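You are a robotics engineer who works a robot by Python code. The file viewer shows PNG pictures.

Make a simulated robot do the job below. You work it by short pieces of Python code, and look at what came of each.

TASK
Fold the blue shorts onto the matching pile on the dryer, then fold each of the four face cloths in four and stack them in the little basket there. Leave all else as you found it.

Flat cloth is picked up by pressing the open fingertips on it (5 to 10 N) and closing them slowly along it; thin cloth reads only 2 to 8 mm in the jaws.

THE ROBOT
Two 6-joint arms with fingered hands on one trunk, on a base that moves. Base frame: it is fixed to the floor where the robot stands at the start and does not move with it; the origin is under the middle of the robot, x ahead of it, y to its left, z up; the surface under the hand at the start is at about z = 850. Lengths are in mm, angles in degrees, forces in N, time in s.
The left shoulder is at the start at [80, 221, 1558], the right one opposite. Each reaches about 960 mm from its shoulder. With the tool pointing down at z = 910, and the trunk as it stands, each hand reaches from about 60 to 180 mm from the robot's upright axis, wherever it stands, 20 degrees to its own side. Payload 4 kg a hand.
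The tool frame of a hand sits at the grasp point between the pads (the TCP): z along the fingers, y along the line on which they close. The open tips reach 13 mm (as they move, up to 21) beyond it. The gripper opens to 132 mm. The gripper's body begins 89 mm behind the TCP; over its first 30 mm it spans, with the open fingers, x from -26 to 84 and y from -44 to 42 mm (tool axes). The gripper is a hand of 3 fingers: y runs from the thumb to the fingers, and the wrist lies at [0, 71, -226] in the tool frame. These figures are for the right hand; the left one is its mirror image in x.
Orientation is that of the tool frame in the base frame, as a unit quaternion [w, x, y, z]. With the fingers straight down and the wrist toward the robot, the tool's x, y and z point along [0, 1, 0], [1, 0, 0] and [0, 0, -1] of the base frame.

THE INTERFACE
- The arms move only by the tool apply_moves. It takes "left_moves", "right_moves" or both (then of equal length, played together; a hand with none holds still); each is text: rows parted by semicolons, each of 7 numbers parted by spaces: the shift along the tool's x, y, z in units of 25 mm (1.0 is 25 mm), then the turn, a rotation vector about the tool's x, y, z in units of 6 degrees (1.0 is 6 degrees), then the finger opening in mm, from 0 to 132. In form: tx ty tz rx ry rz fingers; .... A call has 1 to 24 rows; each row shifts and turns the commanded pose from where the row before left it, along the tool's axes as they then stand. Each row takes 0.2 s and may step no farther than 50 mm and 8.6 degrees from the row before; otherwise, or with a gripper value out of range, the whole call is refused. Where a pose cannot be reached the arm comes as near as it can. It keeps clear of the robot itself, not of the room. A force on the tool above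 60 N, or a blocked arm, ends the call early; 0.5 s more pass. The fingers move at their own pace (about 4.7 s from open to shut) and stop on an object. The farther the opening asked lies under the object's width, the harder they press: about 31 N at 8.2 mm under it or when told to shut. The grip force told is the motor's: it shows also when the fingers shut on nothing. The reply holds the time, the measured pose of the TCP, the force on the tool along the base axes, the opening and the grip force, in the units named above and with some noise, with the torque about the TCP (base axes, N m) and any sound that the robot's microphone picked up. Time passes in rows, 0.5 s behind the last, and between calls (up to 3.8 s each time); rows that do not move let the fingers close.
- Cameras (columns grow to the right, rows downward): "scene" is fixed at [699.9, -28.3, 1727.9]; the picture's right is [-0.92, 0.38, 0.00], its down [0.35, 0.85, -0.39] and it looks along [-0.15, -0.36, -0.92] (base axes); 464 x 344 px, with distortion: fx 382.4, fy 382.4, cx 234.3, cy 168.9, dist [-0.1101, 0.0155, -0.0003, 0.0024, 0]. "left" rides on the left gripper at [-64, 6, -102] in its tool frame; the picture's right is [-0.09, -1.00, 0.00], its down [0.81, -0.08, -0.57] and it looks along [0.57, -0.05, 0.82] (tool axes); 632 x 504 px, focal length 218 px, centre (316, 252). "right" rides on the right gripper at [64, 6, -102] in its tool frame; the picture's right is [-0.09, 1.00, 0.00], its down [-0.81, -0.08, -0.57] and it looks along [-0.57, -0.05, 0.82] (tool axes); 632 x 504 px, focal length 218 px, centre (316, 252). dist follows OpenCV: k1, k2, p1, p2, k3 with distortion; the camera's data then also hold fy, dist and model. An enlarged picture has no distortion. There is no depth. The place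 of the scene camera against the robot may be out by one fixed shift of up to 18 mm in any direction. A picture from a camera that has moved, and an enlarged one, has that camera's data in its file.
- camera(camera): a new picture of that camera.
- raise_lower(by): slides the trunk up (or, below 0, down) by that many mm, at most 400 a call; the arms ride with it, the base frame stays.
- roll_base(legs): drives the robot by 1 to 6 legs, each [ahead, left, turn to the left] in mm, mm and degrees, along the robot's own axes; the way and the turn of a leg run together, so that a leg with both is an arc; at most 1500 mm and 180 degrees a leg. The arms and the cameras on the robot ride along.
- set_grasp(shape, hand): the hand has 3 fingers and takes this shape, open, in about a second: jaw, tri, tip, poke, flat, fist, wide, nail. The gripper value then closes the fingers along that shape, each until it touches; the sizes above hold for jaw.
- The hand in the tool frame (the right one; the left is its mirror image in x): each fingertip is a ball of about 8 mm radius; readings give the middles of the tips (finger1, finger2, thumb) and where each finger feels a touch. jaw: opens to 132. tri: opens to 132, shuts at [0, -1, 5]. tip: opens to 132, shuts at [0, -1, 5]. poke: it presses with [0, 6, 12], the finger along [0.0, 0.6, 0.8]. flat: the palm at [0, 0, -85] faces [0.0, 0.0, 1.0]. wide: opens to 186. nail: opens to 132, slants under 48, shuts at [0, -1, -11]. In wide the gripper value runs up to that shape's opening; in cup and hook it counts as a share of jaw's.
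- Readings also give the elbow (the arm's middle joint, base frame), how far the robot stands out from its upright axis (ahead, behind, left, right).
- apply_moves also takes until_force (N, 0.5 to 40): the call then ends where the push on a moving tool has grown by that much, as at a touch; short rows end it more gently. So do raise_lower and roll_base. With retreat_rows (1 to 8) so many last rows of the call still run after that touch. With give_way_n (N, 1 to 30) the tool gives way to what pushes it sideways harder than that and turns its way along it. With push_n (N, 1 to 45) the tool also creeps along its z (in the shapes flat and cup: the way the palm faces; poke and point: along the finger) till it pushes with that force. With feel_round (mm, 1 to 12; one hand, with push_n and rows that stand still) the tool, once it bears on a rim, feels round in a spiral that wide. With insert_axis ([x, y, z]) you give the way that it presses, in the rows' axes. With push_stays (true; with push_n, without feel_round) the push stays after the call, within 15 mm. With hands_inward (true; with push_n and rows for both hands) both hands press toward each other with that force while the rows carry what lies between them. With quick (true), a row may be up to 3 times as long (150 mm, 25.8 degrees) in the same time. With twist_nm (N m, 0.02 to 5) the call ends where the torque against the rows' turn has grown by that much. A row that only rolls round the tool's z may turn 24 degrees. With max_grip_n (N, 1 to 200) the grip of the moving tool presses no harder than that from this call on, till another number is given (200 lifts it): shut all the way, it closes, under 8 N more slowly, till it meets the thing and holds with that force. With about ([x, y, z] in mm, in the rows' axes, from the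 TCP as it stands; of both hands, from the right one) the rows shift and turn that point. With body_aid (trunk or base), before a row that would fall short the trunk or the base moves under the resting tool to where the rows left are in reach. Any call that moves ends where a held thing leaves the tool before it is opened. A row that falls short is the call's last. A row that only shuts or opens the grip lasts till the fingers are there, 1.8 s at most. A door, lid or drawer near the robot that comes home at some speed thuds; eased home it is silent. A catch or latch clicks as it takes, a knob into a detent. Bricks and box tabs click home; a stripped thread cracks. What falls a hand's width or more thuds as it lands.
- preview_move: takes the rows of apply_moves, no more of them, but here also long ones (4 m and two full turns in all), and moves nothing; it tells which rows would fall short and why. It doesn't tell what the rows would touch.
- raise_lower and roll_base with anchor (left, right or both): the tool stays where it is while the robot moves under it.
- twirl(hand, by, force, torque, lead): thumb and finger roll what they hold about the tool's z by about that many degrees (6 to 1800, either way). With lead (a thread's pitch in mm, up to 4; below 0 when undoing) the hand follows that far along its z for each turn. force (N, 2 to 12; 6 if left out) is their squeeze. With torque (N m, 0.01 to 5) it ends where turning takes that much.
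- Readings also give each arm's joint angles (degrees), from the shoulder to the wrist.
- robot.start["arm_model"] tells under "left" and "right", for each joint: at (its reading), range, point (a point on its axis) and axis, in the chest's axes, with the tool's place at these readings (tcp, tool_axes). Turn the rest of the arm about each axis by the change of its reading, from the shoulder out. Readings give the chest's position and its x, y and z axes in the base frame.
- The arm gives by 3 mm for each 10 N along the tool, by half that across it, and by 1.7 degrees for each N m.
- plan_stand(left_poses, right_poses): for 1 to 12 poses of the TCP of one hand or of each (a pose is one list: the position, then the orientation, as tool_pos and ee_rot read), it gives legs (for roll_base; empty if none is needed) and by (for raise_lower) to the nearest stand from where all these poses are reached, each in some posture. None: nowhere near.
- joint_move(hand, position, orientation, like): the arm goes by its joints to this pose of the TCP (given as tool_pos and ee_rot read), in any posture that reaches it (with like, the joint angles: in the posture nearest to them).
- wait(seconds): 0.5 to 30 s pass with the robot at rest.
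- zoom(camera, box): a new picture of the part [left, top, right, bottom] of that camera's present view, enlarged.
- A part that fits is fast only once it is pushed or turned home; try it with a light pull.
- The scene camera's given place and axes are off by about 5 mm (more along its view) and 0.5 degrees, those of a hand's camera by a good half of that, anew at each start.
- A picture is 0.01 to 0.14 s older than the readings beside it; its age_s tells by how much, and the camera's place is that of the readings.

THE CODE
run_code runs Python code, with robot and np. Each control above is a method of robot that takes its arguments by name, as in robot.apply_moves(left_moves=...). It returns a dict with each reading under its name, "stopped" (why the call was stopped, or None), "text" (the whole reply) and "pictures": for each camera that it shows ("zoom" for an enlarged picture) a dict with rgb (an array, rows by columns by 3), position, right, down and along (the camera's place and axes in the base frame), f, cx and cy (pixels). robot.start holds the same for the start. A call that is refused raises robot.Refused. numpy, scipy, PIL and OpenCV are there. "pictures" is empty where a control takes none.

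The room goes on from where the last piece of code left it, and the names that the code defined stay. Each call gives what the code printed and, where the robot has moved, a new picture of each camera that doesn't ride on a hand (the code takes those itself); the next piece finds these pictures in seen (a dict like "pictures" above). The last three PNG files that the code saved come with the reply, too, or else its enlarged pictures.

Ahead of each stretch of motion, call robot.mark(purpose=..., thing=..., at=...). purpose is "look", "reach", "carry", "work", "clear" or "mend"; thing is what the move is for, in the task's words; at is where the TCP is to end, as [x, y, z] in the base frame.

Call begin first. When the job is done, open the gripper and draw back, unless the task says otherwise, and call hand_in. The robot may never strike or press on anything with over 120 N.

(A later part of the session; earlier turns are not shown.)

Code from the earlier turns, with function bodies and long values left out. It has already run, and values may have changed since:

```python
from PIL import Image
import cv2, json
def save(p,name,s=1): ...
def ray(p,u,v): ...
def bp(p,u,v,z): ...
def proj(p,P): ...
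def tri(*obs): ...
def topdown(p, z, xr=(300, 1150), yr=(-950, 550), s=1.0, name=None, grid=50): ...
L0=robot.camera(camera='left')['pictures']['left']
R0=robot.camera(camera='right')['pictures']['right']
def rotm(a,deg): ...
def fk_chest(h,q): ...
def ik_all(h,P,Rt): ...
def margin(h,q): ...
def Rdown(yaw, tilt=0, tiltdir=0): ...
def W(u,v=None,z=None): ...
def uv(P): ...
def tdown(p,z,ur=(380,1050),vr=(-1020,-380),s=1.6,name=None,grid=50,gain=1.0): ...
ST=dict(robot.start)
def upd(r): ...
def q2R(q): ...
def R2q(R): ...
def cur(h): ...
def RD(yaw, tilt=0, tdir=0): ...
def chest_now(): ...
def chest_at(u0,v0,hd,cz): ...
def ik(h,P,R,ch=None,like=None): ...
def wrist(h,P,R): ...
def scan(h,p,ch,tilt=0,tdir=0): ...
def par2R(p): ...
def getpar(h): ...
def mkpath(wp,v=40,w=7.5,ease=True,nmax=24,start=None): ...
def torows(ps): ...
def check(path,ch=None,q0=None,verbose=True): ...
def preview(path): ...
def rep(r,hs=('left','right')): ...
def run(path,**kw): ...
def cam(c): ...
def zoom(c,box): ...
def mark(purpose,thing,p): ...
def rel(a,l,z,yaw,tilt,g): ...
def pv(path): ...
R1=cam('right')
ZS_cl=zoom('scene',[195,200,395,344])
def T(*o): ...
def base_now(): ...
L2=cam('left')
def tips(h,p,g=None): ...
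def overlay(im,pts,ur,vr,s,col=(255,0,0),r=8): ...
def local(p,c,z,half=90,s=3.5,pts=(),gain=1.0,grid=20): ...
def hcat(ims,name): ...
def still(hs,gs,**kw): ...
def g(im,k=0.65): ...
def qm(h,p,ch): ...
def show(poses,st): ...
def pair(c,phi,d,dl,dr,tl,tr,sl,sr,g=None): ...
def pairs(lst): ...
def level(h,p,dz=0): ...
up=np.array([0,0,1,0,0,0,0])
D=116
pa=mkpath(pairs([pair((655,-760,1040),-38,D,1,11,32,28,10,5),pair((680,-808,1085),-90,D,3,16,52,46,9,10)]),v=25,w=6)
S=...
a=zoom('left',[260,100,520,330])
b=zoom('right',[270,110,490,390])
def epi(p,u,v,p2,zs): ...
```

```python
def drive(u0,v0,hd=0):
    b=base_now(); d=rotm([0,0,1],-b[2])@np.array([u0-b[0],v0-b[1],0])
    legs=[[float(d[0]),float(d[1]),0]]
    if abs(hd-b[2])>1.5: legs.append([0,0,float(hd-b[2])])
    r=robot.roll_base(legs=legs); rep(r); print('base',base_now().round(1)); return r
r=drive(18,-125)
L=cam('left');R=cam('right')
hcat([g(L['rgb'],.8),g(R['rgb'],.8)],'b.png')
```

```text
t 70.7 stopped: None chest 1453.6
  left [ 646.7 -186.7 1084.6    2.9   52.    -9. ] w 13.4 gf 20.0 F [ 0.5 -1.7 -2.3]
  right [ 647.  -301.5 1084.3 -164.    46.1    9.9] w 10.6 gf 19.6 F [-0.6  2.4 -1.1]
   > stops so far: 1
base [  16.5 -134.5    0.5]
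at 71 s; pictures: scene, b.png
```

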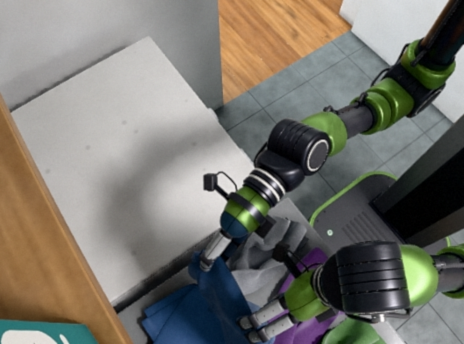

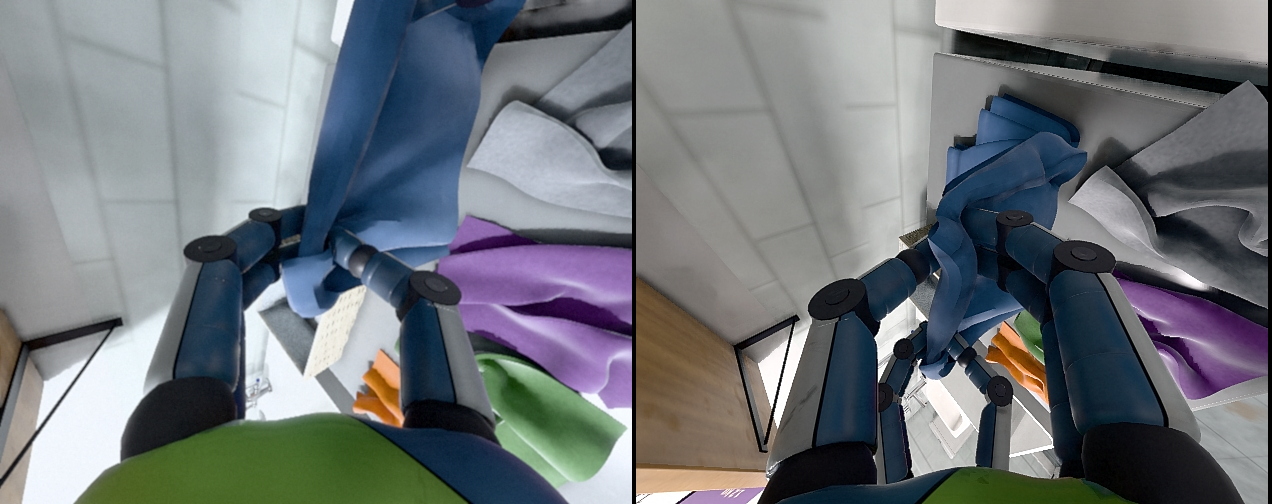

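```python
VC=-226
pa=mkpath(pairs([pair((790,VC-3,1060),-90,D-2,3,16,52,48,9,10),pair((866,VC,1012),-90,D-2,3,16,50,46,9,10),pair((860,VC,992),-90,D-2,3,16,48,45,9,10),pair((795,VC,980),-90,D-2,3,16,44,42,9,10)]),v=20,w=5)
check(pa)
for h in pa: print(h,[uv(wrist(h,W(p[:3]),par2R(p))).round().tolist() for p in pa[h][::3]])
if pv(pa):
    run(pa)
    L=cam('left');R=cam('right')
    hcat([g(L['rgb'],.8),g(R['rgb'],.8)],'b.png')
    S=zoom('scene',[100,224,260,344]);Image.fromarray(g(S['rgb'],.75)).resize((928,696),Image.LANCZOS).save('c.png')
```

```text
left 19 rows, max [19.1  2.2] margins [7, 8, 9, 11, 13, 15, 18, 20, 23, 27, 31, 36, 21, -99, -99, 21, 35, 31, 30] jump 17 end q [-20.  45.   0.  47.   8. -85.  19.]
right 19 rows, max [19.1  1.2] margins [19, 20, 20, 21, 23, 24, 26, 29, 33, 37, 43, 51, 61, 57, 58, 59, 50, 45, 43] jump 11 end q [ -2.  19.   0.  75.  49. -17. 129.]
left [[513.0, -148.0, 1277.0], [553.0, -143.0, 1274.0], [609.0, -136.0, 1265.0], [664.0, -133.0, 1249.0], [719.0, -130.0, 1228.0], [737.0, -130.0, 1191.0], [696.0, -129.0, 1188.0]]
right [[439.0, -351.0, 1186.0], [477.0, -346.0, 1180.0], [531.0, -339.0, 1168.0], [586.0, -335.0, 1152.0], [640.0, -333.0, 1132.0], [649.0, -333.0, 1096.0], [601.0, -334.0, 1096.0]]
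preview: left hand would fall short: row 14 (row 14: the arm is stretched; short by 4.0 mm and 0.0 degrees; another posture of the arm reaches the last pose; with body_aid the robot looks for a place from which the rows are in reach)
at 71 s; pictures: scene
```

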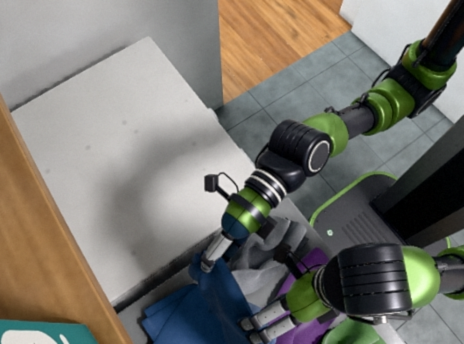

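```python
pa=mkpath(pairs([pair((790,VC-3,1060),-90,D-2,3,16,54,48,9,10),pair((864,VC,1012),-90,D-2,3,16,56,48,10,10),pair((858,VC,992),-90,D-2,3,16,56,48,10,10),pair((795,VC,980),-90,D-2,3,16,48,43,9,10)]),v=20,w=5)
check(pa)
if pv(pa):
    run(pa)
    L=cam('left');R=cam('right')
    hcat([g(L['rgb'],.8),g(R['rgb'],.8)],'b.png')
    S=zoom('scene',[100,224,260,344]);Image.fromarray(g(S['rgb'],.75)).resize((928,696),Image.LANCZOS).save('c.png')
```

```text
left 19 rows, max [18.9  2.7] margins [7, 8, 10, 12, 14, 16, 19, 22, 25, 29, 33, 38, 35, 29, 31, 38, 38, 34, 32] jump 9 end q [-21.  41.   0.  52.   7. -82.  19.]
right 19 rows, max [18.9  1.6] margins [19, 19, 20, 21, 22, 24, 26, 29, 32, 37, 44, 54, 61, 57, 57, 62, 61, 51, 46] jump 17 end q [ -2.  18.   0.  75.  52. -15. 125.]
preview: every row is in reach
t 76.2 stopped: None chest 1453.6
  left [ 794.7 -167.8  980.     3.2   48.    -9. ] w 13.2 gf 19.9 F [ 1.1 -1.1 -1.8]
  right [ 795.3 -281.   981.3 -163.8   43.2    9.9] w 10.4 gf 20.1 F [-0.1  0.8 -0.8]
   > left joints allow a turn about the tool's z of: [200.0, -140.0]
   > right joints allow a turn about the tool's z of: [0.0, -330.0]
   > stops so far: 1
at 76 s; pictures: scene, b.png, c.png
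```

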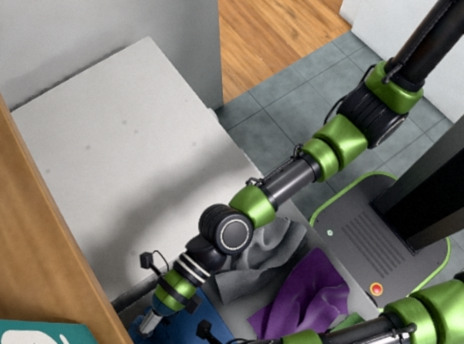

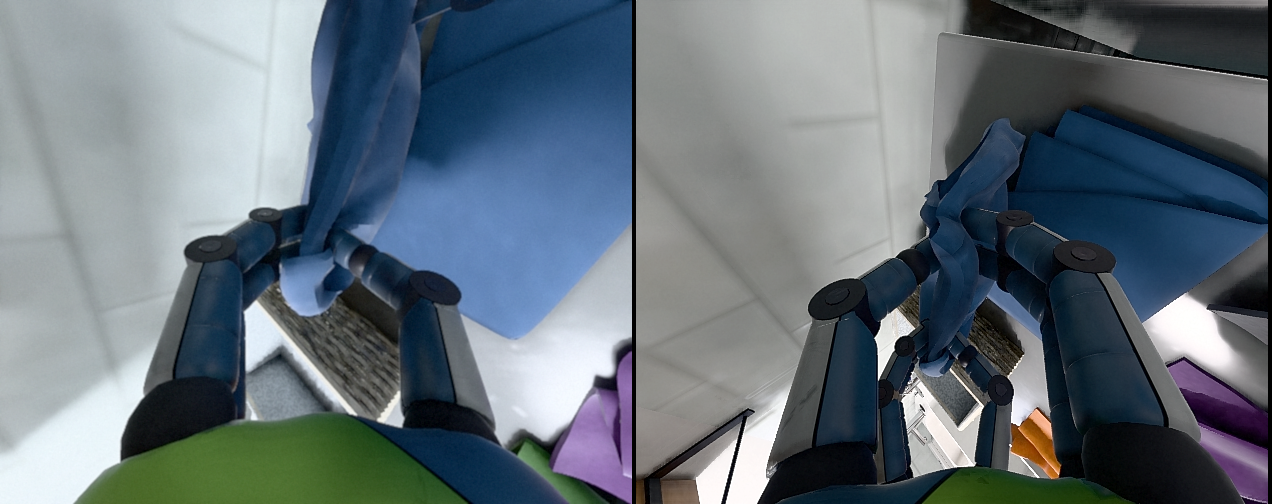

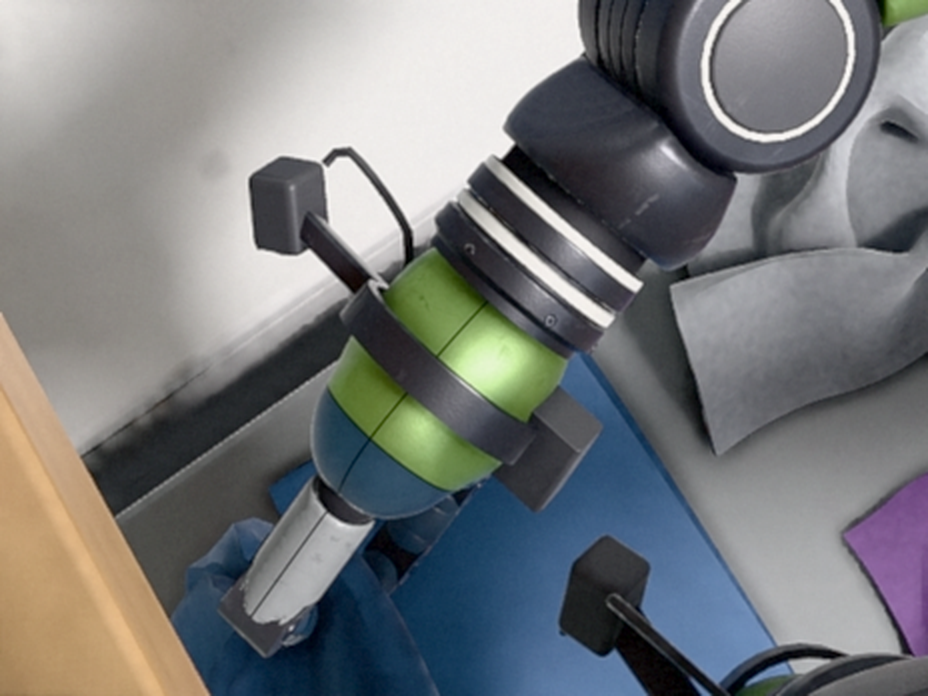

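```python
pa=mkpath(pairs([pair((755,VC,945),-90,D-2,3,16,44,39,8,9),pair((718,VC,905),-90,D-2,3,16,38,34,6,7)]),v=16,w=5)
check(pa)
if pv(pa):
    run(pa)
    L=cam('left');R=cam('right')
    hcat([g(L['rgb'],.8),g(R['rgb'],.8)],'b.png')
    S=zoom('scene',[100,224,260,344]);Image.fromarray(g(S['rgb'],.75)).resize((928,696),Image.LANCZOS).save('c.png')
```

```text
left 9 rows, max [15.1  1.8] margins [31, 31, 30, 29, 28, 28, 27, 26, 26] jump 2 end q [-23.  35.   0.  55.   8. -88.  23.]
right 9 rows, max [15.1  1.5] margins [46, 44, 42, 40, 37, 35, 33, 31, 30] jump 3 end q [ -3.   9.   0.  81.  35. -18. 141.]
preview: every row is in reach
t 78.4 stopped: None chest 1453.6
  left [ 717.9 -168.7  905.2    2.7   38.1   -6.3] w 12.8 gf 20.3 F [ 0.6 -1.1 -0.7]
  right [ 717.6 -282.4  905.3 -163.9   33.7    7.3] w 10.4 gf 19.6 F [0.5 1.2 0. ]
   > left joints allow a turn about the tool's z of: [200.0, -130.0]
   > right joints allow a turn about the tool's z of: [0.0, -330.0]
   > stops so far: 1
at 79 s; pictures: scene, b.png, c.png
```

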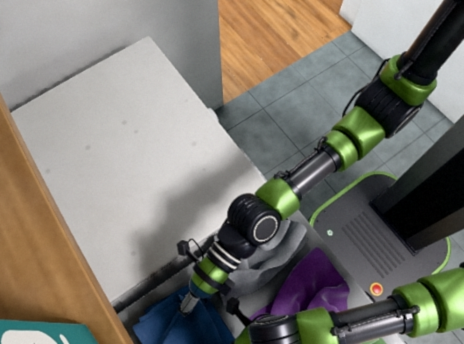

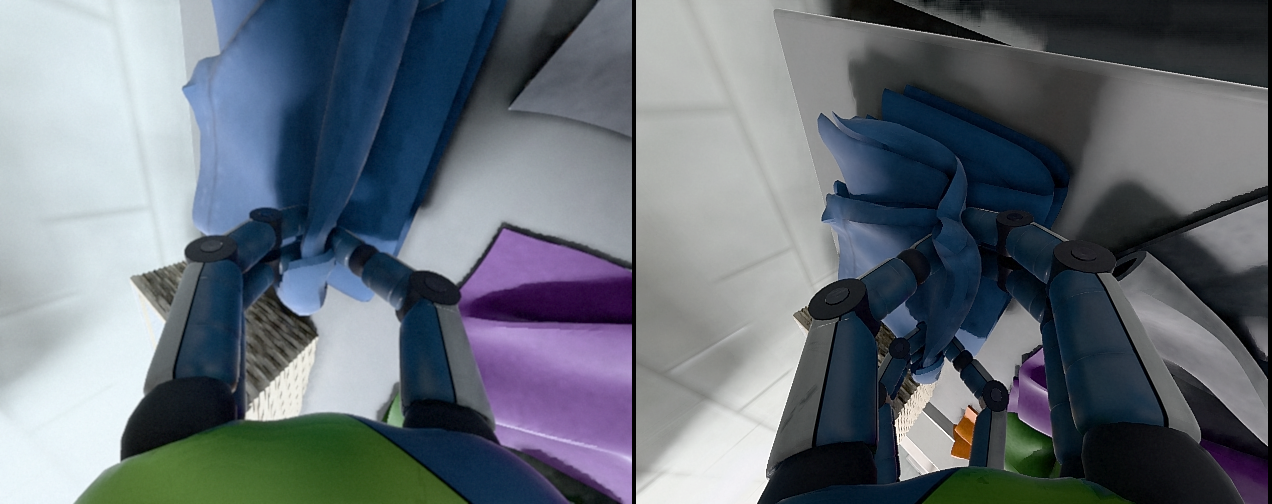

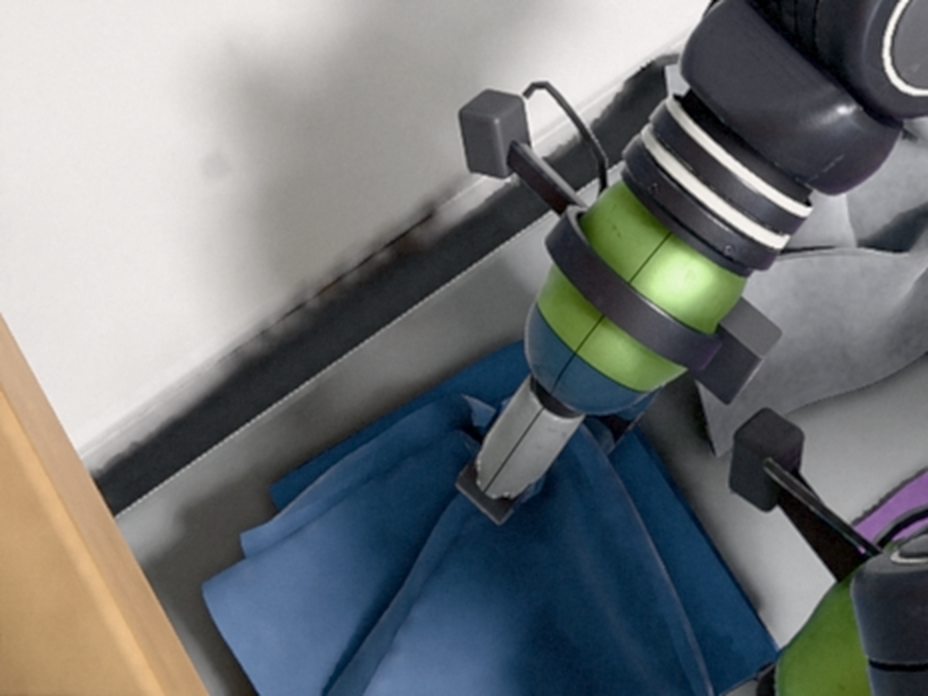

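```python
kw=dict(ur=(640,940),vr=(-380,-80),s=2,gain=1.3,grid=25)
hcat([tdown(p,888,**kw) for p in (S,L,R)],'a.png')
```

```text
at 79 s; pictures: a.png
```

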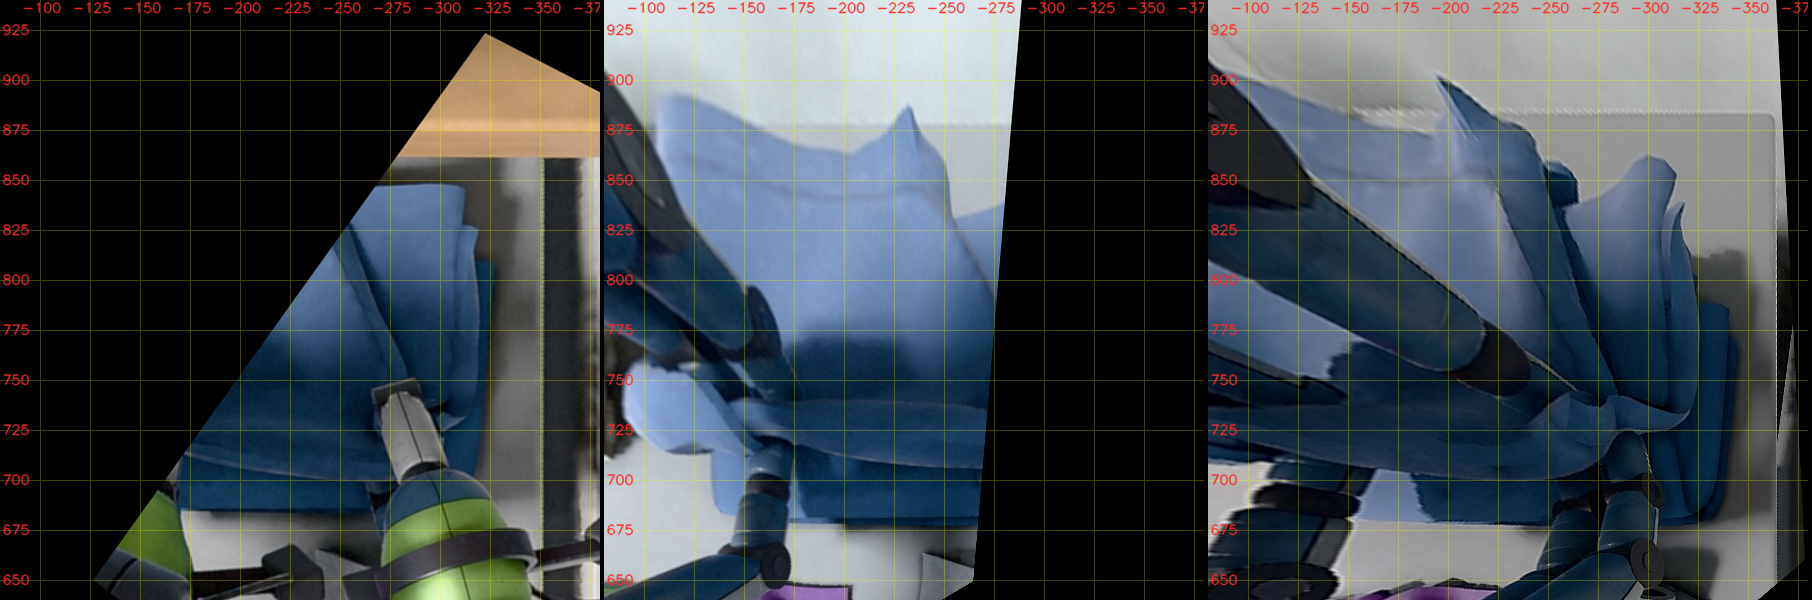

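```python
pa=mkpath(pairs([pair((713,VC-2,903),-90,D-2,3,16,38,34,6,7)]),v=10)
run(pa)
mark('clear','blue shorts',(590,-60,1020))
still(('left','right'),[32])
pa=mkpath({'left':[(690,-170,907,3,38,-6,38),(660,-165,935,6,36,-7,38),(620,-110,990,22,28,-10,36),(595,-55,1020,40,22,-12,36)],
           'right':[(690,-284,908,-164,32,7,38),(660,-282,940,-158,28,8,38),(605,-255,995,-110,24,10,36),(565,-215,1020,-60,22,10,36)]},v=25,w=7)
check(pa)
if pv(pa):
    run(pa)
    L=cam('left');R=cam('right');S=zoom('scene',[100,194,300,344])
    hcat([g(L['rgb'],.8),g(R['rgb'],.8)],'b.png')
    kw=dict(ur=(640,940),vr=(-380,-80),s=2,gain=1.3,grid=25)
    hcat([tdown(p,888,**kw) for p in (S,L,R)],'a.png')
```

```text
t 80.1 stopped: None chest 1453.6
  left [ 713.  -171.5  903.1    3.2   38.1   -5.9] w 12.8 gf 20.3 F [ 0.4 -0.3 -1.1]
  right [ 712.7 -284.5  902.8 -164.2   34.1    6.7] w 10.4 gf 20.0 F [ 0.7  1.6 -0.1]
   > left joints allow a turn about the tool's z of: [200.0, -130.0]
   > right joints allow a turn about the tool's z of: [0.0, -330.0]
   > stops so far: 1
t 82.0 stopped: None chest 1453.6
  left [ 713.6 -171.6  904.8    3.2   38.1   -5.9] w 33.2 gf 0.0 F [0.8 0.5 2.1]
  right [ 713.  -285.4  903.  -164.2   34.     6.8] w 32.0 gf 0.2 F [-1.1  0.8  1.1]
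   > left_mean force: [0.63, 0.21, 0.84]
   > left_touch: [-, -, [4.9, -27.0, 14.3]]
   > right_mean force: [-0.44, 0.95, 0.29]
   > right_touch: [-, [-11.4, 29.0, 12.4], -]
   > left joints allow a turn about the tool's z of: [200.0, -130.0]
   > right joints allow a turn about the tool's z of: [0.0, -330.0]
   > stops so far: 1
left 19 rows, max [22.8  3.2] margins [25, 22, 18, 13, 10, 8, 6, 4, 2, 1, 0, 0, -1, -2, -3, -3, -3, -3, -3] jump 7 end q [  -6.   18.    0.  100.   43. -119.   59.]
right 19 rows, max [24.   6.8] margins [28, 23, 23, 27, 35, 41, 42, 41, 40, 39, 38, 33, 28, 23, 19, 14, 10, 7, 5] jump 7 end q [  -5.   10.    0.  109.   47. -109.   77.]
preview: left hand would fall short: row 13, 15, 17 (row 13: joint 5 at its end (1 is at the shoulder); short by 12.0 mm and 3.0 degrees; the last pose is in reach with the trunk moved by 50.0 mm; with body_aid the robot looks for a place from which the rows are in reach)
at 82 s; pictures: scene
```

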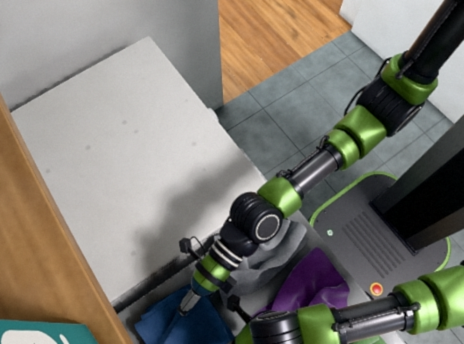

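```python
pa=mkpath({'left':[(690,-170,908,3,38,-6,38),(660,-165,935,6,38,-7,38),(625,-110,970,22,33,-10,36),(605,-55,985,40,28,-12,36)],
           'right':[(690,-284,908,-164,32,7,38),(660,-282,940,-158,28,8,38),(605,-255,975,-110,24,10,36),(570,-215,985,-60,24,10,36)]},v=25,w=7)
check(pa)
if pv(pa):
    run(pa)
    L=cam('left');R=cam('right');S=zoom('scene',[100,194,300,344])
    hcat([g(L['rgb'],.8),g(R['rgb'],.8)],'b.png')
    kw=dict(ur=(640,940),vr=(-380,-80),s=2,gain=1.3,grid=25)
    hcat([tdown(p,888,**kw) for p in (S,L,R)],'a.png')
for cz in (1453,1490,1520,1550):
    show([('left',level('left',(645,-255,864,40,7,-8,36))),('left',level('left',(645,-255,864,45,0,0,36))),('right',level('right',(587,-355,864,-60,7,4,36))),('right',level('right',(587,-355,864,-60,0,0,36))),
          ('left',(560,-200,1130,10,45,-25)),('right',(560,-400,1130,-10,45,25))],(20,-300,0,cz))
```

```text
left 19 rows, max [22.6  2.8] margins [25, 22, 18, 15, 14, 12, 11, 10, 9, 8, 7, 6, 6, 5, 5, 5, 5, 4, 4] jump 8 end q [  -7.   14.    0.   98.   39. -110.   51.]
right 19 rows, max [24.1  6.8] margins [28, 23, 23, 28, 35, 42, 43, 42, 42, 41, 41, 36, 31, 27, 23, 19, 15, 12, 11] jump 8 end q [  -5.    8.    0.  106.   45. -104.   71.]
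preview: every row is in reach
t 86.3 stopped: None chest 1453.6
  left [604.4 -54.2 983.6  40.2  27.9 -12. ] w 35.6 gf 0.0 F [ 0.  -0.3 -0.8]
  right [ 570.1 -213.6  984.1  -60.1   24.5    9.9] w 36.0 gf 0.1 F [-0.2  0.3  0. ]
   > left joints allow a turn about the tool's z of: [10.0, -120.0]
   > right joints allow a turn about the tool's z of: [100.0, -20.0]
   > stops so far: 1
(20, -300, 0, 1453)  l:13(e52) l:15(e36) r:17(e74) r:13(e66) l:-10(e128) r:-10(e128)
(20, -300, 0, 1490)  l:20(e41) l:-99 r:22(e67) r:18(e58) l:-5(e125) r:-5(e125)
(20, -300, 0, 1520)  l:25(e27) l:-99 r:27(e60) r:23(e50) l:-1(e122) r:-1(e122)
(20, -300, 0, 1550)  l:-99 l:-99 r:32(e52) r:30(e39) l:3(e119) r:3(e119)
at 86 s; pictures: scene, b.png, a.png
```

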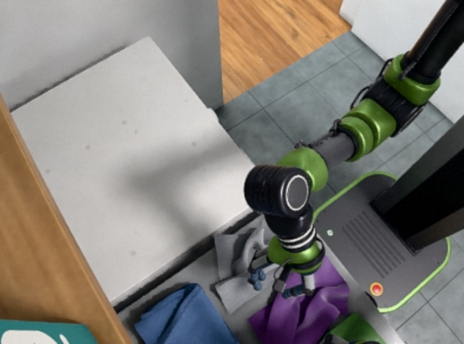

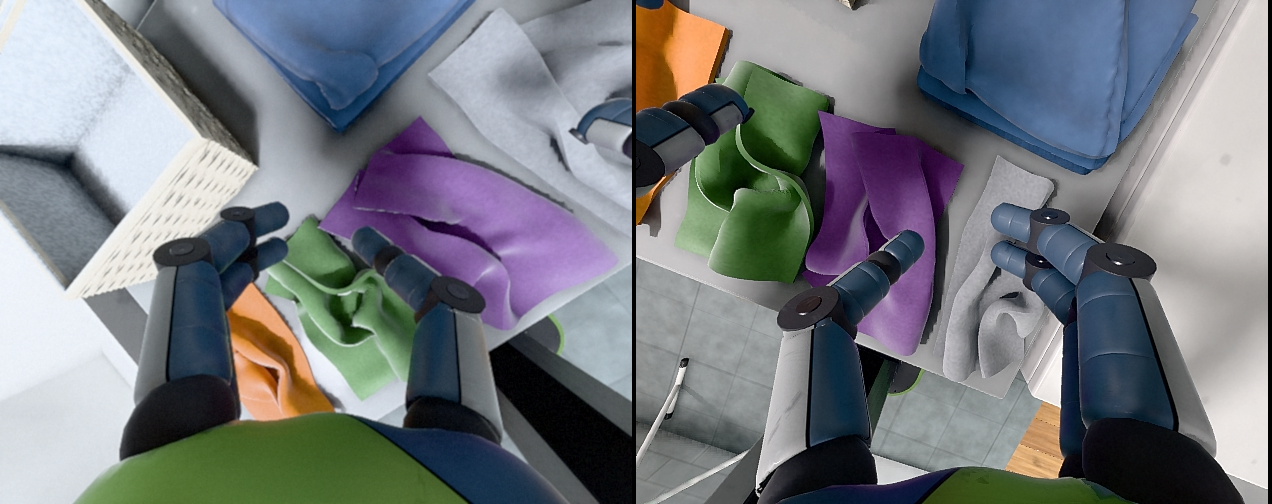

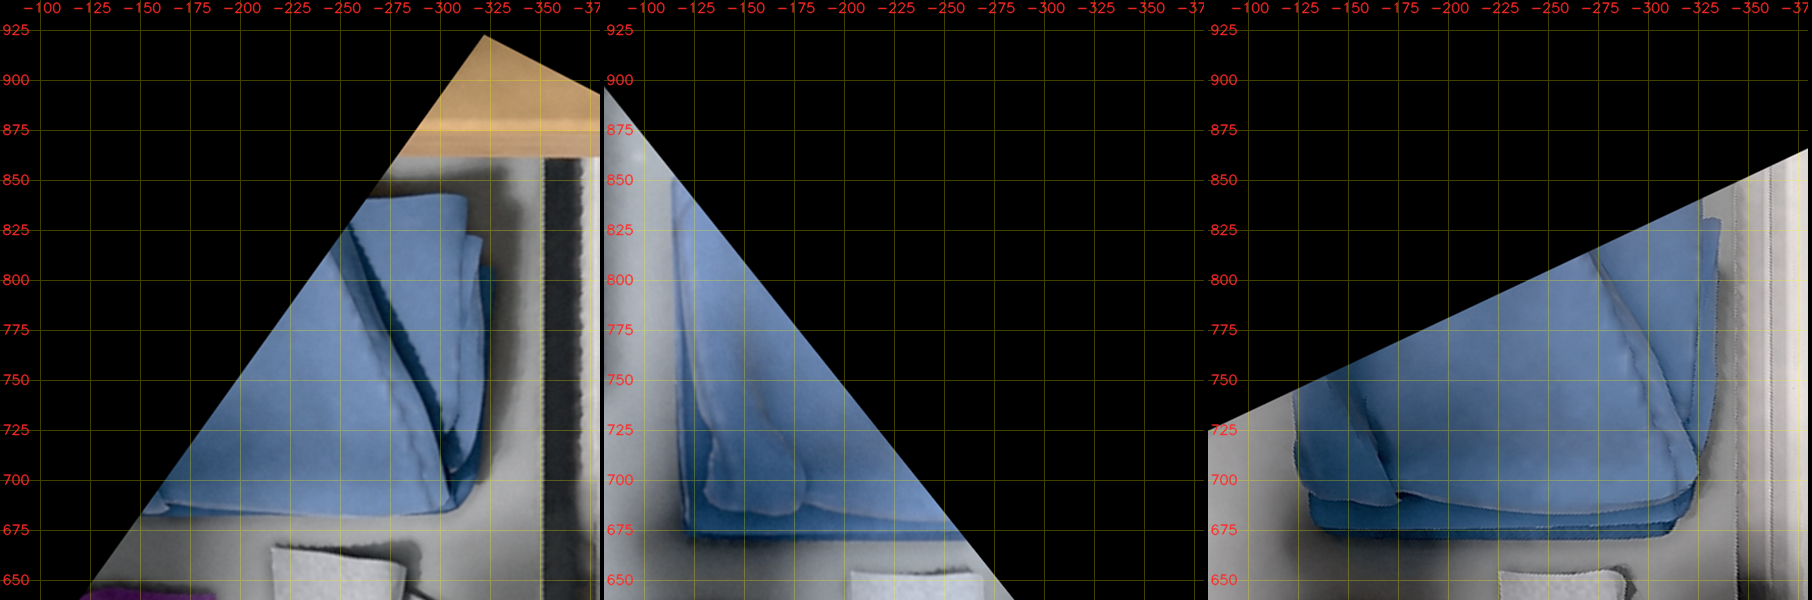

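```python
L5,R5,S5=L,R,S
a=zoom('left',[200,0,480,150]); b=zoom('right',[270,0,580,190])
hcat([g(a['rgb'],.8),g(b['rgb'],.8)],'a.png')
ZL5=zoom('left',[220,90,632,420]); ZR5=zoom('right',[30,50,450,390])
hcat([cv2.resize(g(ZL5['rgb'],.9),None,fx=1.4,fy=1.4),cv2.resize(g(ZR5['rgb'],.8),None,fx=1.4,fy=1.4)],'b.png')
print('gray FL',T((L5,428,74),(R5,997-636,156),(ZS_cl,167/2.5,611/2.5)))
print('gray FR',T((ZS_cl,114/2.5,213/2.5),(R1,708/2,212/2),(L2,443/2,344/2),(R0,790/2,406/2)))
print('purple FR',T((L5,420,116),(R5,964-636,164),(ZS_cl,297/2.5,691/2.5)))
print('purple FL',T((L5,318,226),(R5,819-636,111)))
print('green FR',T((L5,311,215),(R5,826-636,97)))
```

```text
gray FL (array([ 667. , -234.4,  839.7]), [1.7, 5.3, 6.7])
gray FR (array([ 594.8, -384.5,  855.2]), [5.1, 4.2, 2.1, 4.9])
purple FR (array([ 640.3, -193.5,  855.2]), [2.2, 5.9, 6.2])
purple FL (array([625. , -45.5, 863.6]), [0.3, 0.3])
green FR (array([639.6, -47.8, 863.9]), [0.7, 0.7])
at 86 s; pictures: a.png, b.png
```

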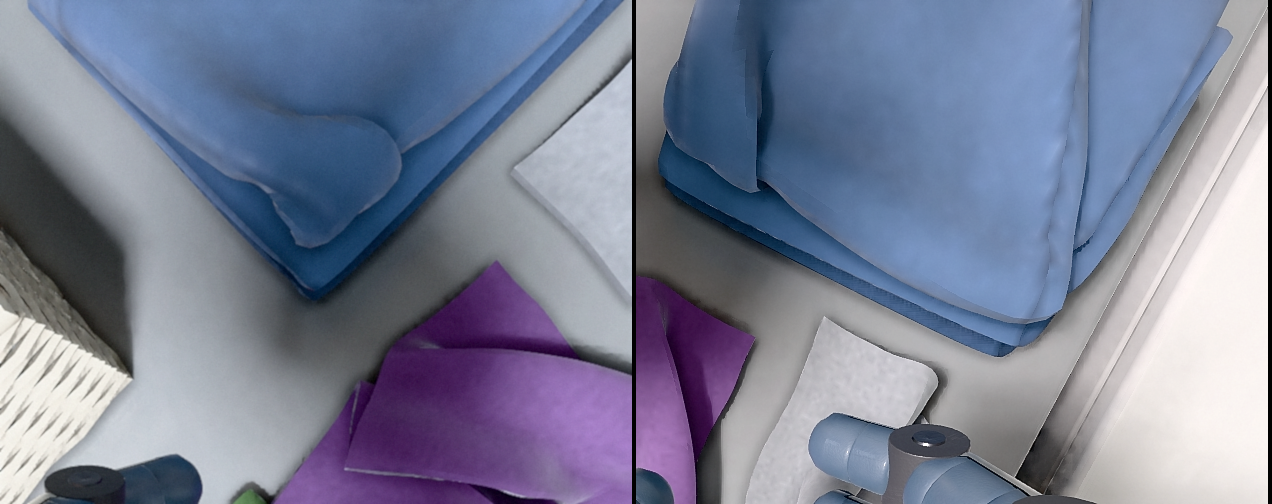

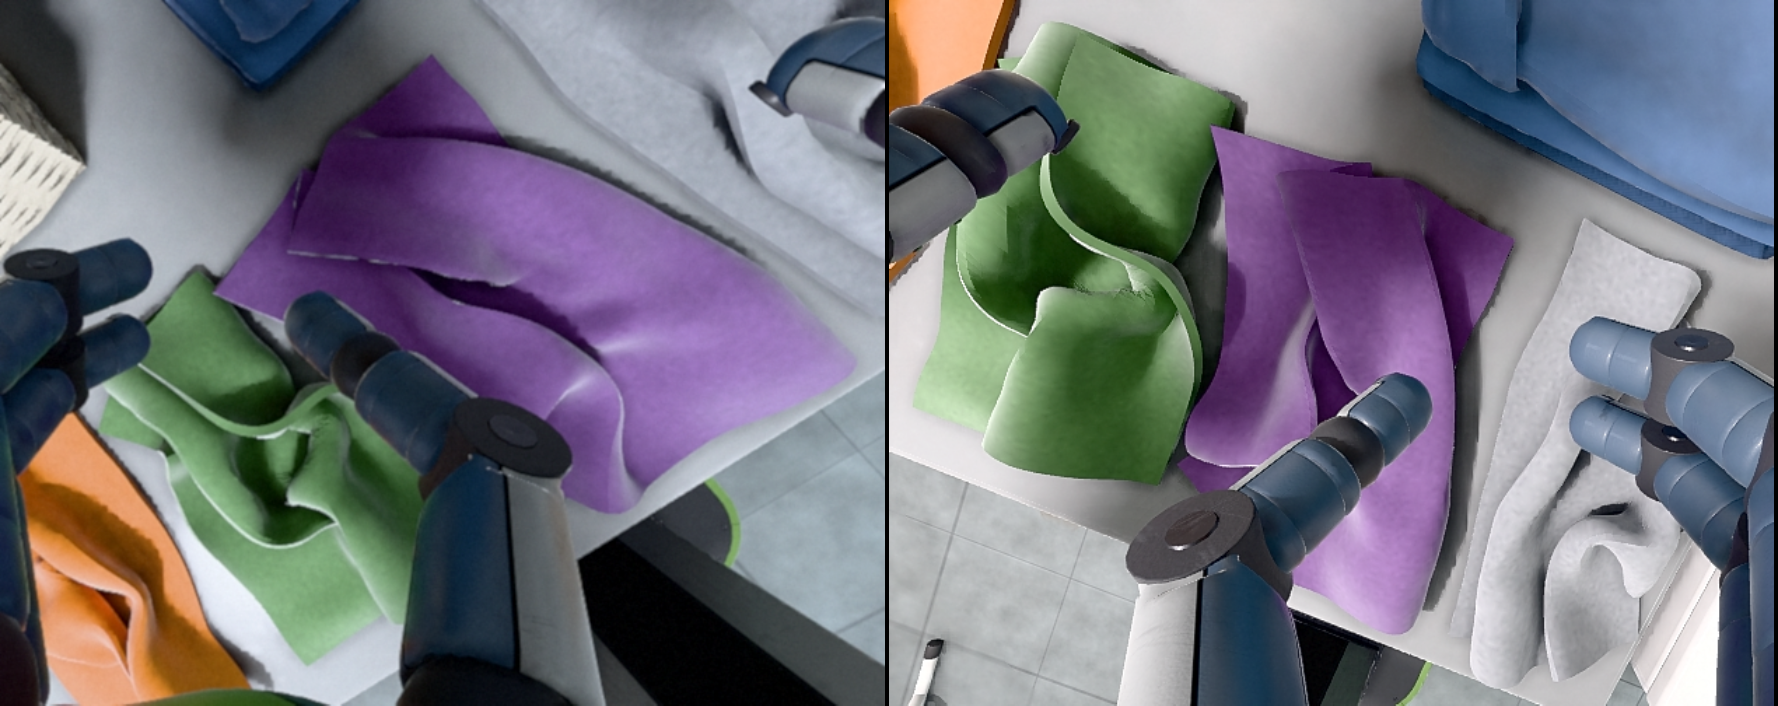

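```python
print('gray FL',T((L5,428,74),(R5,997-636,156)),T((L5,428,74),(R5,997-636,156),(L2,402/2,108/2),(L0,351/2,270/2)))
print('gray FR',T((R1,708/2,212/2),(L2,443/2,344/2),(R0,790/2,406/2)))
print('purple FR',T((L5,420,116),(R5,964-636,164)))
def hold(h,u,v,z,beta,tilt,g=None):
    yaw=-beta if h=='left' else beta
    return (u,v,z,yaw,tilt*np.cos(np.radians(yaw)),tilt*np.sin(np.radians(yaw)),g)
for v0 in (-370,-430):
  for cz in (1470,1500,1530):
    show([('left',level('left',(648,-245,864,75,5,-2,36))),('right',level('right',(587,-362,864,-65,0,0,36))),
          ('left',hold('left',560,-300,1090,40,60)),('right',hold('right',560,-500,1090,40,60)),
          ('left',hold('left',470,-450,1085,40,60)),('right',hold('right',470,-650,1085,40,60)),
          ('left',hold('left',690,-450,960,40,45)),('right',hold('right',690,-650,960,40,45)),
          ('left',hold('left',560,-450,880,40,40)),('right',hold('right',560,-650,880,40,40)),
          ('left',(600,-550,866,90,18,3))],(20,v0,0,cz))
print('basket')
for cz in (1400,1450,1500):
    show([('left',(828,20,1060,90,35,0)),('left',(828,20,960,90,20,0)),('left',(828,105,872,90,18,0)),('left',(828,105,872,90,25,0))],(25,-110,0,cz))
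```

```text
gray FL (array([ 666.4, -229. ,  845.9]), [1.0, 1.0]) (array([ 672. , -238.9,  828.7]), [1.9, 8.3, 4.4, 6.3])
gray FR (array([ 595.6, -386.6,  853.7]), [4.4, 0.3, 4.2])
purple FR (array([ 641.9, -198.6,  846.4]), [2.2, 2.2])
(20, -370, 0, 1470)  l:25(e58) r:23(e59) l:6(e125) r:4(e125) l:9(e128) r:-2(e131) l:21(e69) r:16(e79) l:20(e82) r:18(e92) l:53(e55)
(20, -370, 0, 1500)  l:30(e51) r:28(e51) l:12(e122) r:10(e122) l:15(e125) r:2(e128) l:26(e64) r:21(e74) l:25(e76) r:23(e87) l:44(e46)
(20, -370, 0, 1530)  l:35(e41) r:33(e42) l:17(e118) r:15(e119) l:20(e121) r:7(e124) l:32(e58) r:26(e69) l:31(e70) r:28(e81) l:32(e34)
(20, -430, 0, 1470)  l:21(e58) r:29(e51) l:4(e126) r:6(e125) l:9(e133) r:0(e136) l:19(e76) r:15(e81) l:19(e88) r:18(e94) l:59(e66)
(20, -430, 0, 1500)  l:26(e51) r:34(e42) l:10(e122) r:12(e122) l:15(e130) r:6(e132) l:24(e71) r:20(e77) l:24(e82) r:23(e89) l:57(e59)
(20, -430, 0, 1530)  l:32(e41) r:26(e28) l:15(e119) r:17(e118) l:20(e126) r:11(e128) l:29(e65) r:25(e72) l:29(e76) r:28(e83) l:48(e50)
basket
(25, -110, 0, 1400)  l:33(e75) l:36(e49) l:-99 l:32(e34)
(25, -110, 0, 1450)  l:38(e71) l:36(e38) l:-99 l:-99
(25, -110, 0, 1500)  l:44(e65) l:-99 l:-99 l:-99
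at 86 s; pictures: none, as the robot has not moved
```

```python
mark('reach','gray face cloth',(648,-245,864))
r=drive(20,-400)
r=robot.raise_lower(by=62); rep(r)
gl=level('left',(655,-249,864,72,3,-1,36)); gr=level('right',(588,-364,864,-68,0,0,36))
print(gl.round(1),gr.round(1))
pa=mkpath({'left':[tuple(gl+up*55)],'right':[tuple(gr+up*55)]},v=25,w=5)
check(pa)
if pv(pa):
    run(pa)
    L=cam('left');R=cam('right')
    hcat([local(L,gl,855,half=70,s=4.5,pts=tips('left',gl)),local(R,gr,855,half=70,s=4.5,pts=tips('right',gr),gain=1.3)],'a.png')
    hcat([L['rgb'],g(R['rgb'],.8)],'b.png')
```

```text
t 88.8 stopped: None chest 1453.6
  left [ 607.2 -325.3  983.6   40.1   27.7  -12. ] w 35.6 gf 0.0 F [-0.3  0.2 -1.3]
  right [ 571.7 -484.6  984.2  -60.4   24.2    9.7] w 36.0 gf 0.0 F [-0.5  0.3  0. ]
   > stops so far: 1
base [  21.8 -403.3    0. ]
t 90.1 stopped: None chest 1515.6
  left [ 606.4 -324.1 1045.    40.1   27.7  -12. ] w 35.6 gf 0.1 F [ 0.2 -0.5 -1.7]
  right [ 571.4 -482.9 1045.9  -60.4   24.1    9.6] w 36.0 gf 0.1 F [-0.5 -0.1 -0.2]
   > stops so far: 1
[ 655.  -249.   864.    72.     3.6    0.8   36. ] [ 588.  -364.   864.   -68.     0.4   -1.    36. ]
left 11 rows, max [16.8  4.5] margins [5, 6, 6, 8, 9, 11, 13, 15, 17, 19, 20] jump 6 end q [ -1.  32.   0.  53.  37. -94.  71.]
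right 11 rows, max [19.   2.9] margins [12, 12, 14, 15, 17, 18, 20, 22, 24, 26, 26] jump 7 end q [-21.  28.   0.  58.  39. -88.  87.]
preview: every row is in reach
t 93.6 stopped: None chest 1515.5
  left [ 656.3 -249.7  919.1   72.1    3.5    0.6] w 35.6 gf 0.1 F [ 0.   0.1 -0.3]
  right [ 588.8 -364.3  919.7  -68.     0.4   -1. ] w 36.0 gf 0.1 F [-0.5  0.3  0.8]
   > left joints allow a turn about the tool's z of: [250.0, -90.0]
   > right joints allow a turn about the tool's z of: [70.0, -80.0]
   > stops so far: 1
at 94 s; pictures: scene, a.png, b.png
```

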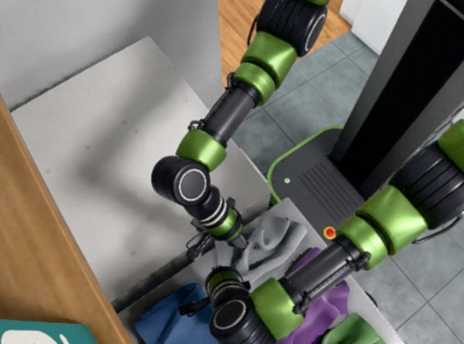

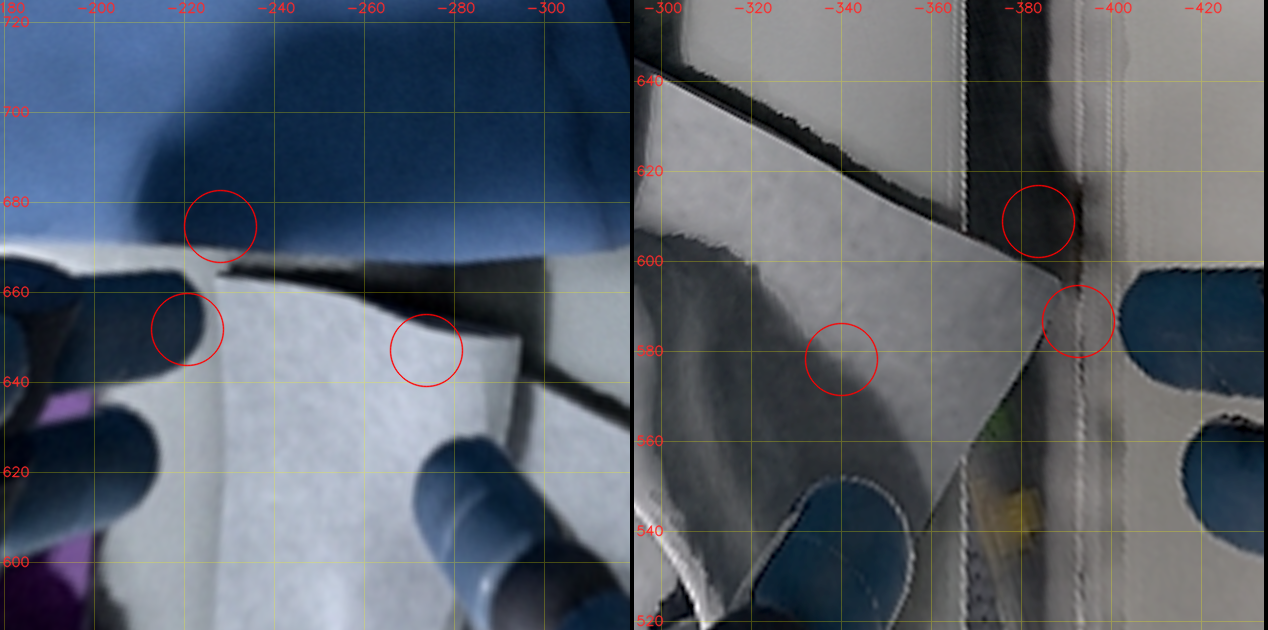

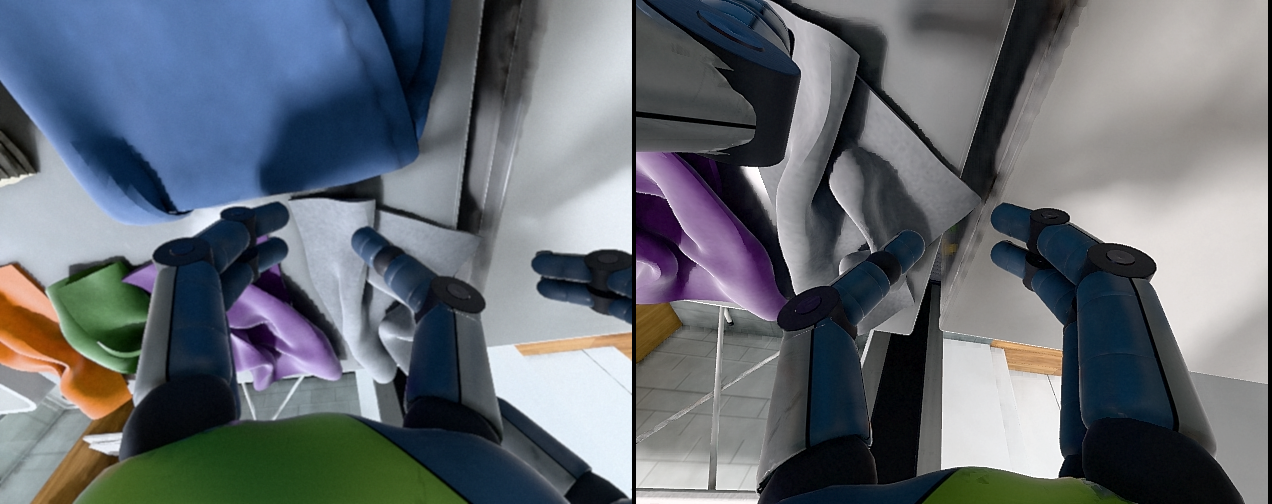

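```python
gl=level('left',(645,-241,868,80,3,0,36),dz=1)
pa=mkpath({'left':[tuple(gl+up*25),tuple(gl)]},v=18,w=5)
check(pa); run(pa)
r=still(('left',),[36]*5+[30,24,18,12,6,0],push_n=6,max_grip_n=10)
print(ST['left_fingertips'])
hcat([zoom('left',[200,130,440,330])['rgb'],g(cam('right')['rgb'],.8)],'b.png')
```

```text
left 6 rows, max [14.1  3.3] margins [21, 23, 25, 28, 30, 31] jump 4 end q [  1.  31.   0.  46.  39. -84.  71.]
t 95.4 stopped: None chest 1515.6
  left [ 645.8 -241.2  871.    79.9    3.1   -0.1] w 38.0 gf 0.2 F [-0.8 -0.1  5.3]
   > left joints allow a turn about the tool's z of: [40.0, -90.0]
   > stops so far: 1
t 99.9 stopped: None chest 1515.6
  left [ 645.8 -241.2  867.4   79.9    3.2    0.1] w 10.6 gf 10.2 F [-1.7 -0.7  6.7]
   > left_mean force: [-1.03, -0.64, 5.05]
   > right_mean force: [-0.23, 0.15, 0.61]
   > left joints allow a turn about the tool's z of: [30.0, -90.0]
   > stops so far: 1
[[-12.0, 8.0, 2.9], [12.0, 8.6, 5.0], [-0.6, -6.9, 0.3]]
at 100 s; pictures: scene, b.png
```

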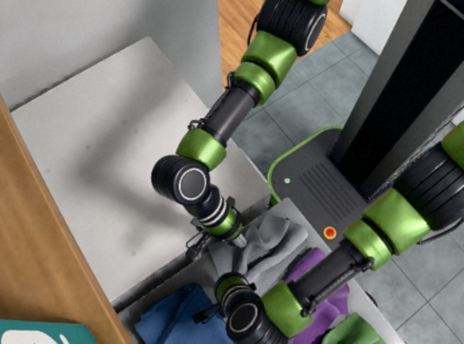

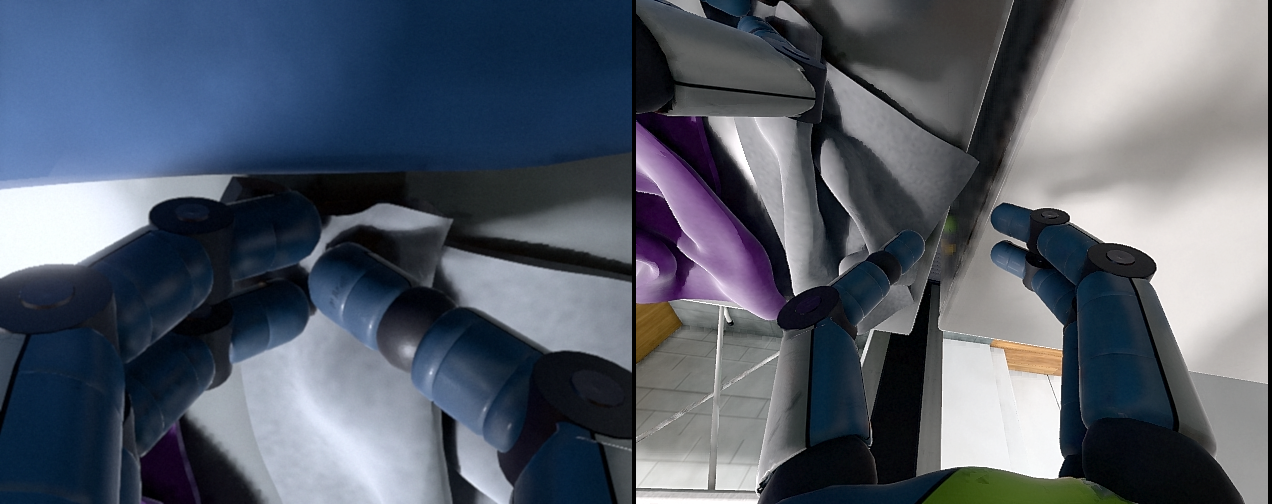

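```python
mark('mend','gray face cloth',(648,-228,900))
pa=mkpath({'left':[(646,-241,885,80,3,0,0),(648,-222,905,82,3,-4,30)]},v=12,w=5)
run(pa)
L=cam('left');R=cam('right')
c=(615,-300)
hcat([local(L,c,853,half=110,s=3,gain=1.2),local(R,c,853,half=110,s=3,gain=1.4)],'a.png')
```

```text
t 101.6 stopped: None chest 1515.5
  left [ 647.5 -222.1  902.7   82.     3.    -3.9] w 29.8 gf 0.0 F [-0.5 -0.1 -0.1]
   > left joints allow a turn about the tool's z of: [260.0, -90.0]
   > stops so far: 1
at 102 s; pictures: scene, a.png
```

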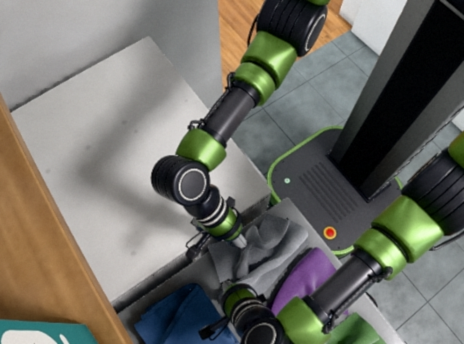

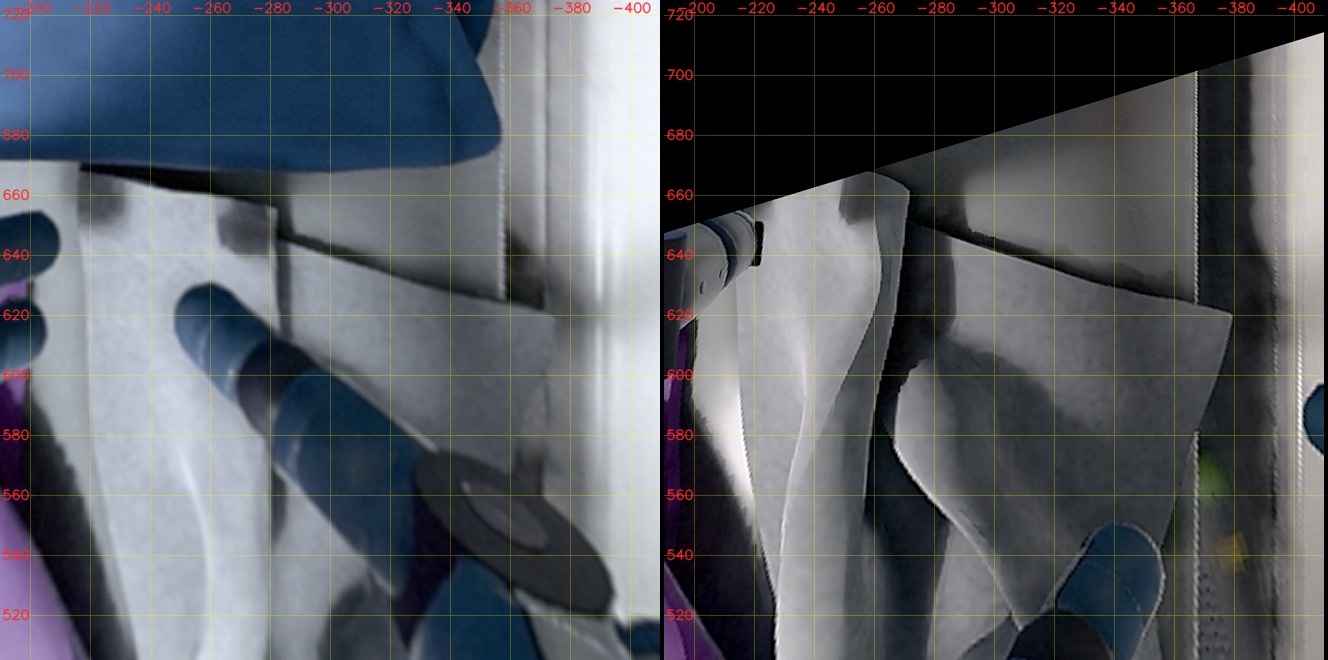

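```python
gr=level('right',(602,-338,869,-88,2,0,28))
print([uv(t).round() for t in tips('right',gr)])
mark('reach','gray face cloth',gr)
pa=mkpath({'right':[tuple(gr+up*25),tuple(gr)]},v=18,w=6)
check(pa)
if pv(pa):
    run(pa)
    r=still(('right',),[28]*5+[22,16,10,4,0],push_n=6,max_grip_n=10)
    print(ST['right_fingertips'])
    hcat([g(cam('left')['rgb'],.8),g(zoom('right',[200,130,440,330])['rgb'],.7)],'b.png')
```

```text
[array([ 615., -360.,  865.]), array([ 591., -361.,  864.]), array([ 601., -316.,  864.])]
right 8 rows, max [14.5  4.9] margins [27, 30, 34, 39, 44, 47, 47, 45] jump 5 end q [-24.  30.   0.  48.  38. -65.  98.]
preview: every row is in reach
t 103.6 stopped: None chest 1515.5
  right [ 602.1 -337.4  868.9  -88.2    2.1   -1.7] w 29.2 gf 0.1 F [0.1 0.3 0.7]
   > right joints allow a turn about the tool's z of: [50.0, -30.0]
   > stops so far: 1
t 106.7 stopped: None chest 1515.5
  right [ 602.9 -337.7  864.7  -88.2    2.4   -1.7] w 11.0 gf 10.3 F [-0.4 -0.3  6. ]
   > left_mean force: [-0.38, -0.29, -0.19]
   > right_mean force: [-0.4, 0.26, 4.3]
   > right joints allow a turn about the tool's z of: [50.0, -30.0]
   > stops so far: 1
[[11.7, 9.5, 4.1], [-11.8, 11.1, 4.8], [-0.2, -9.1, 2.1]]
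at 107 s; pictures: scene, b.png
```

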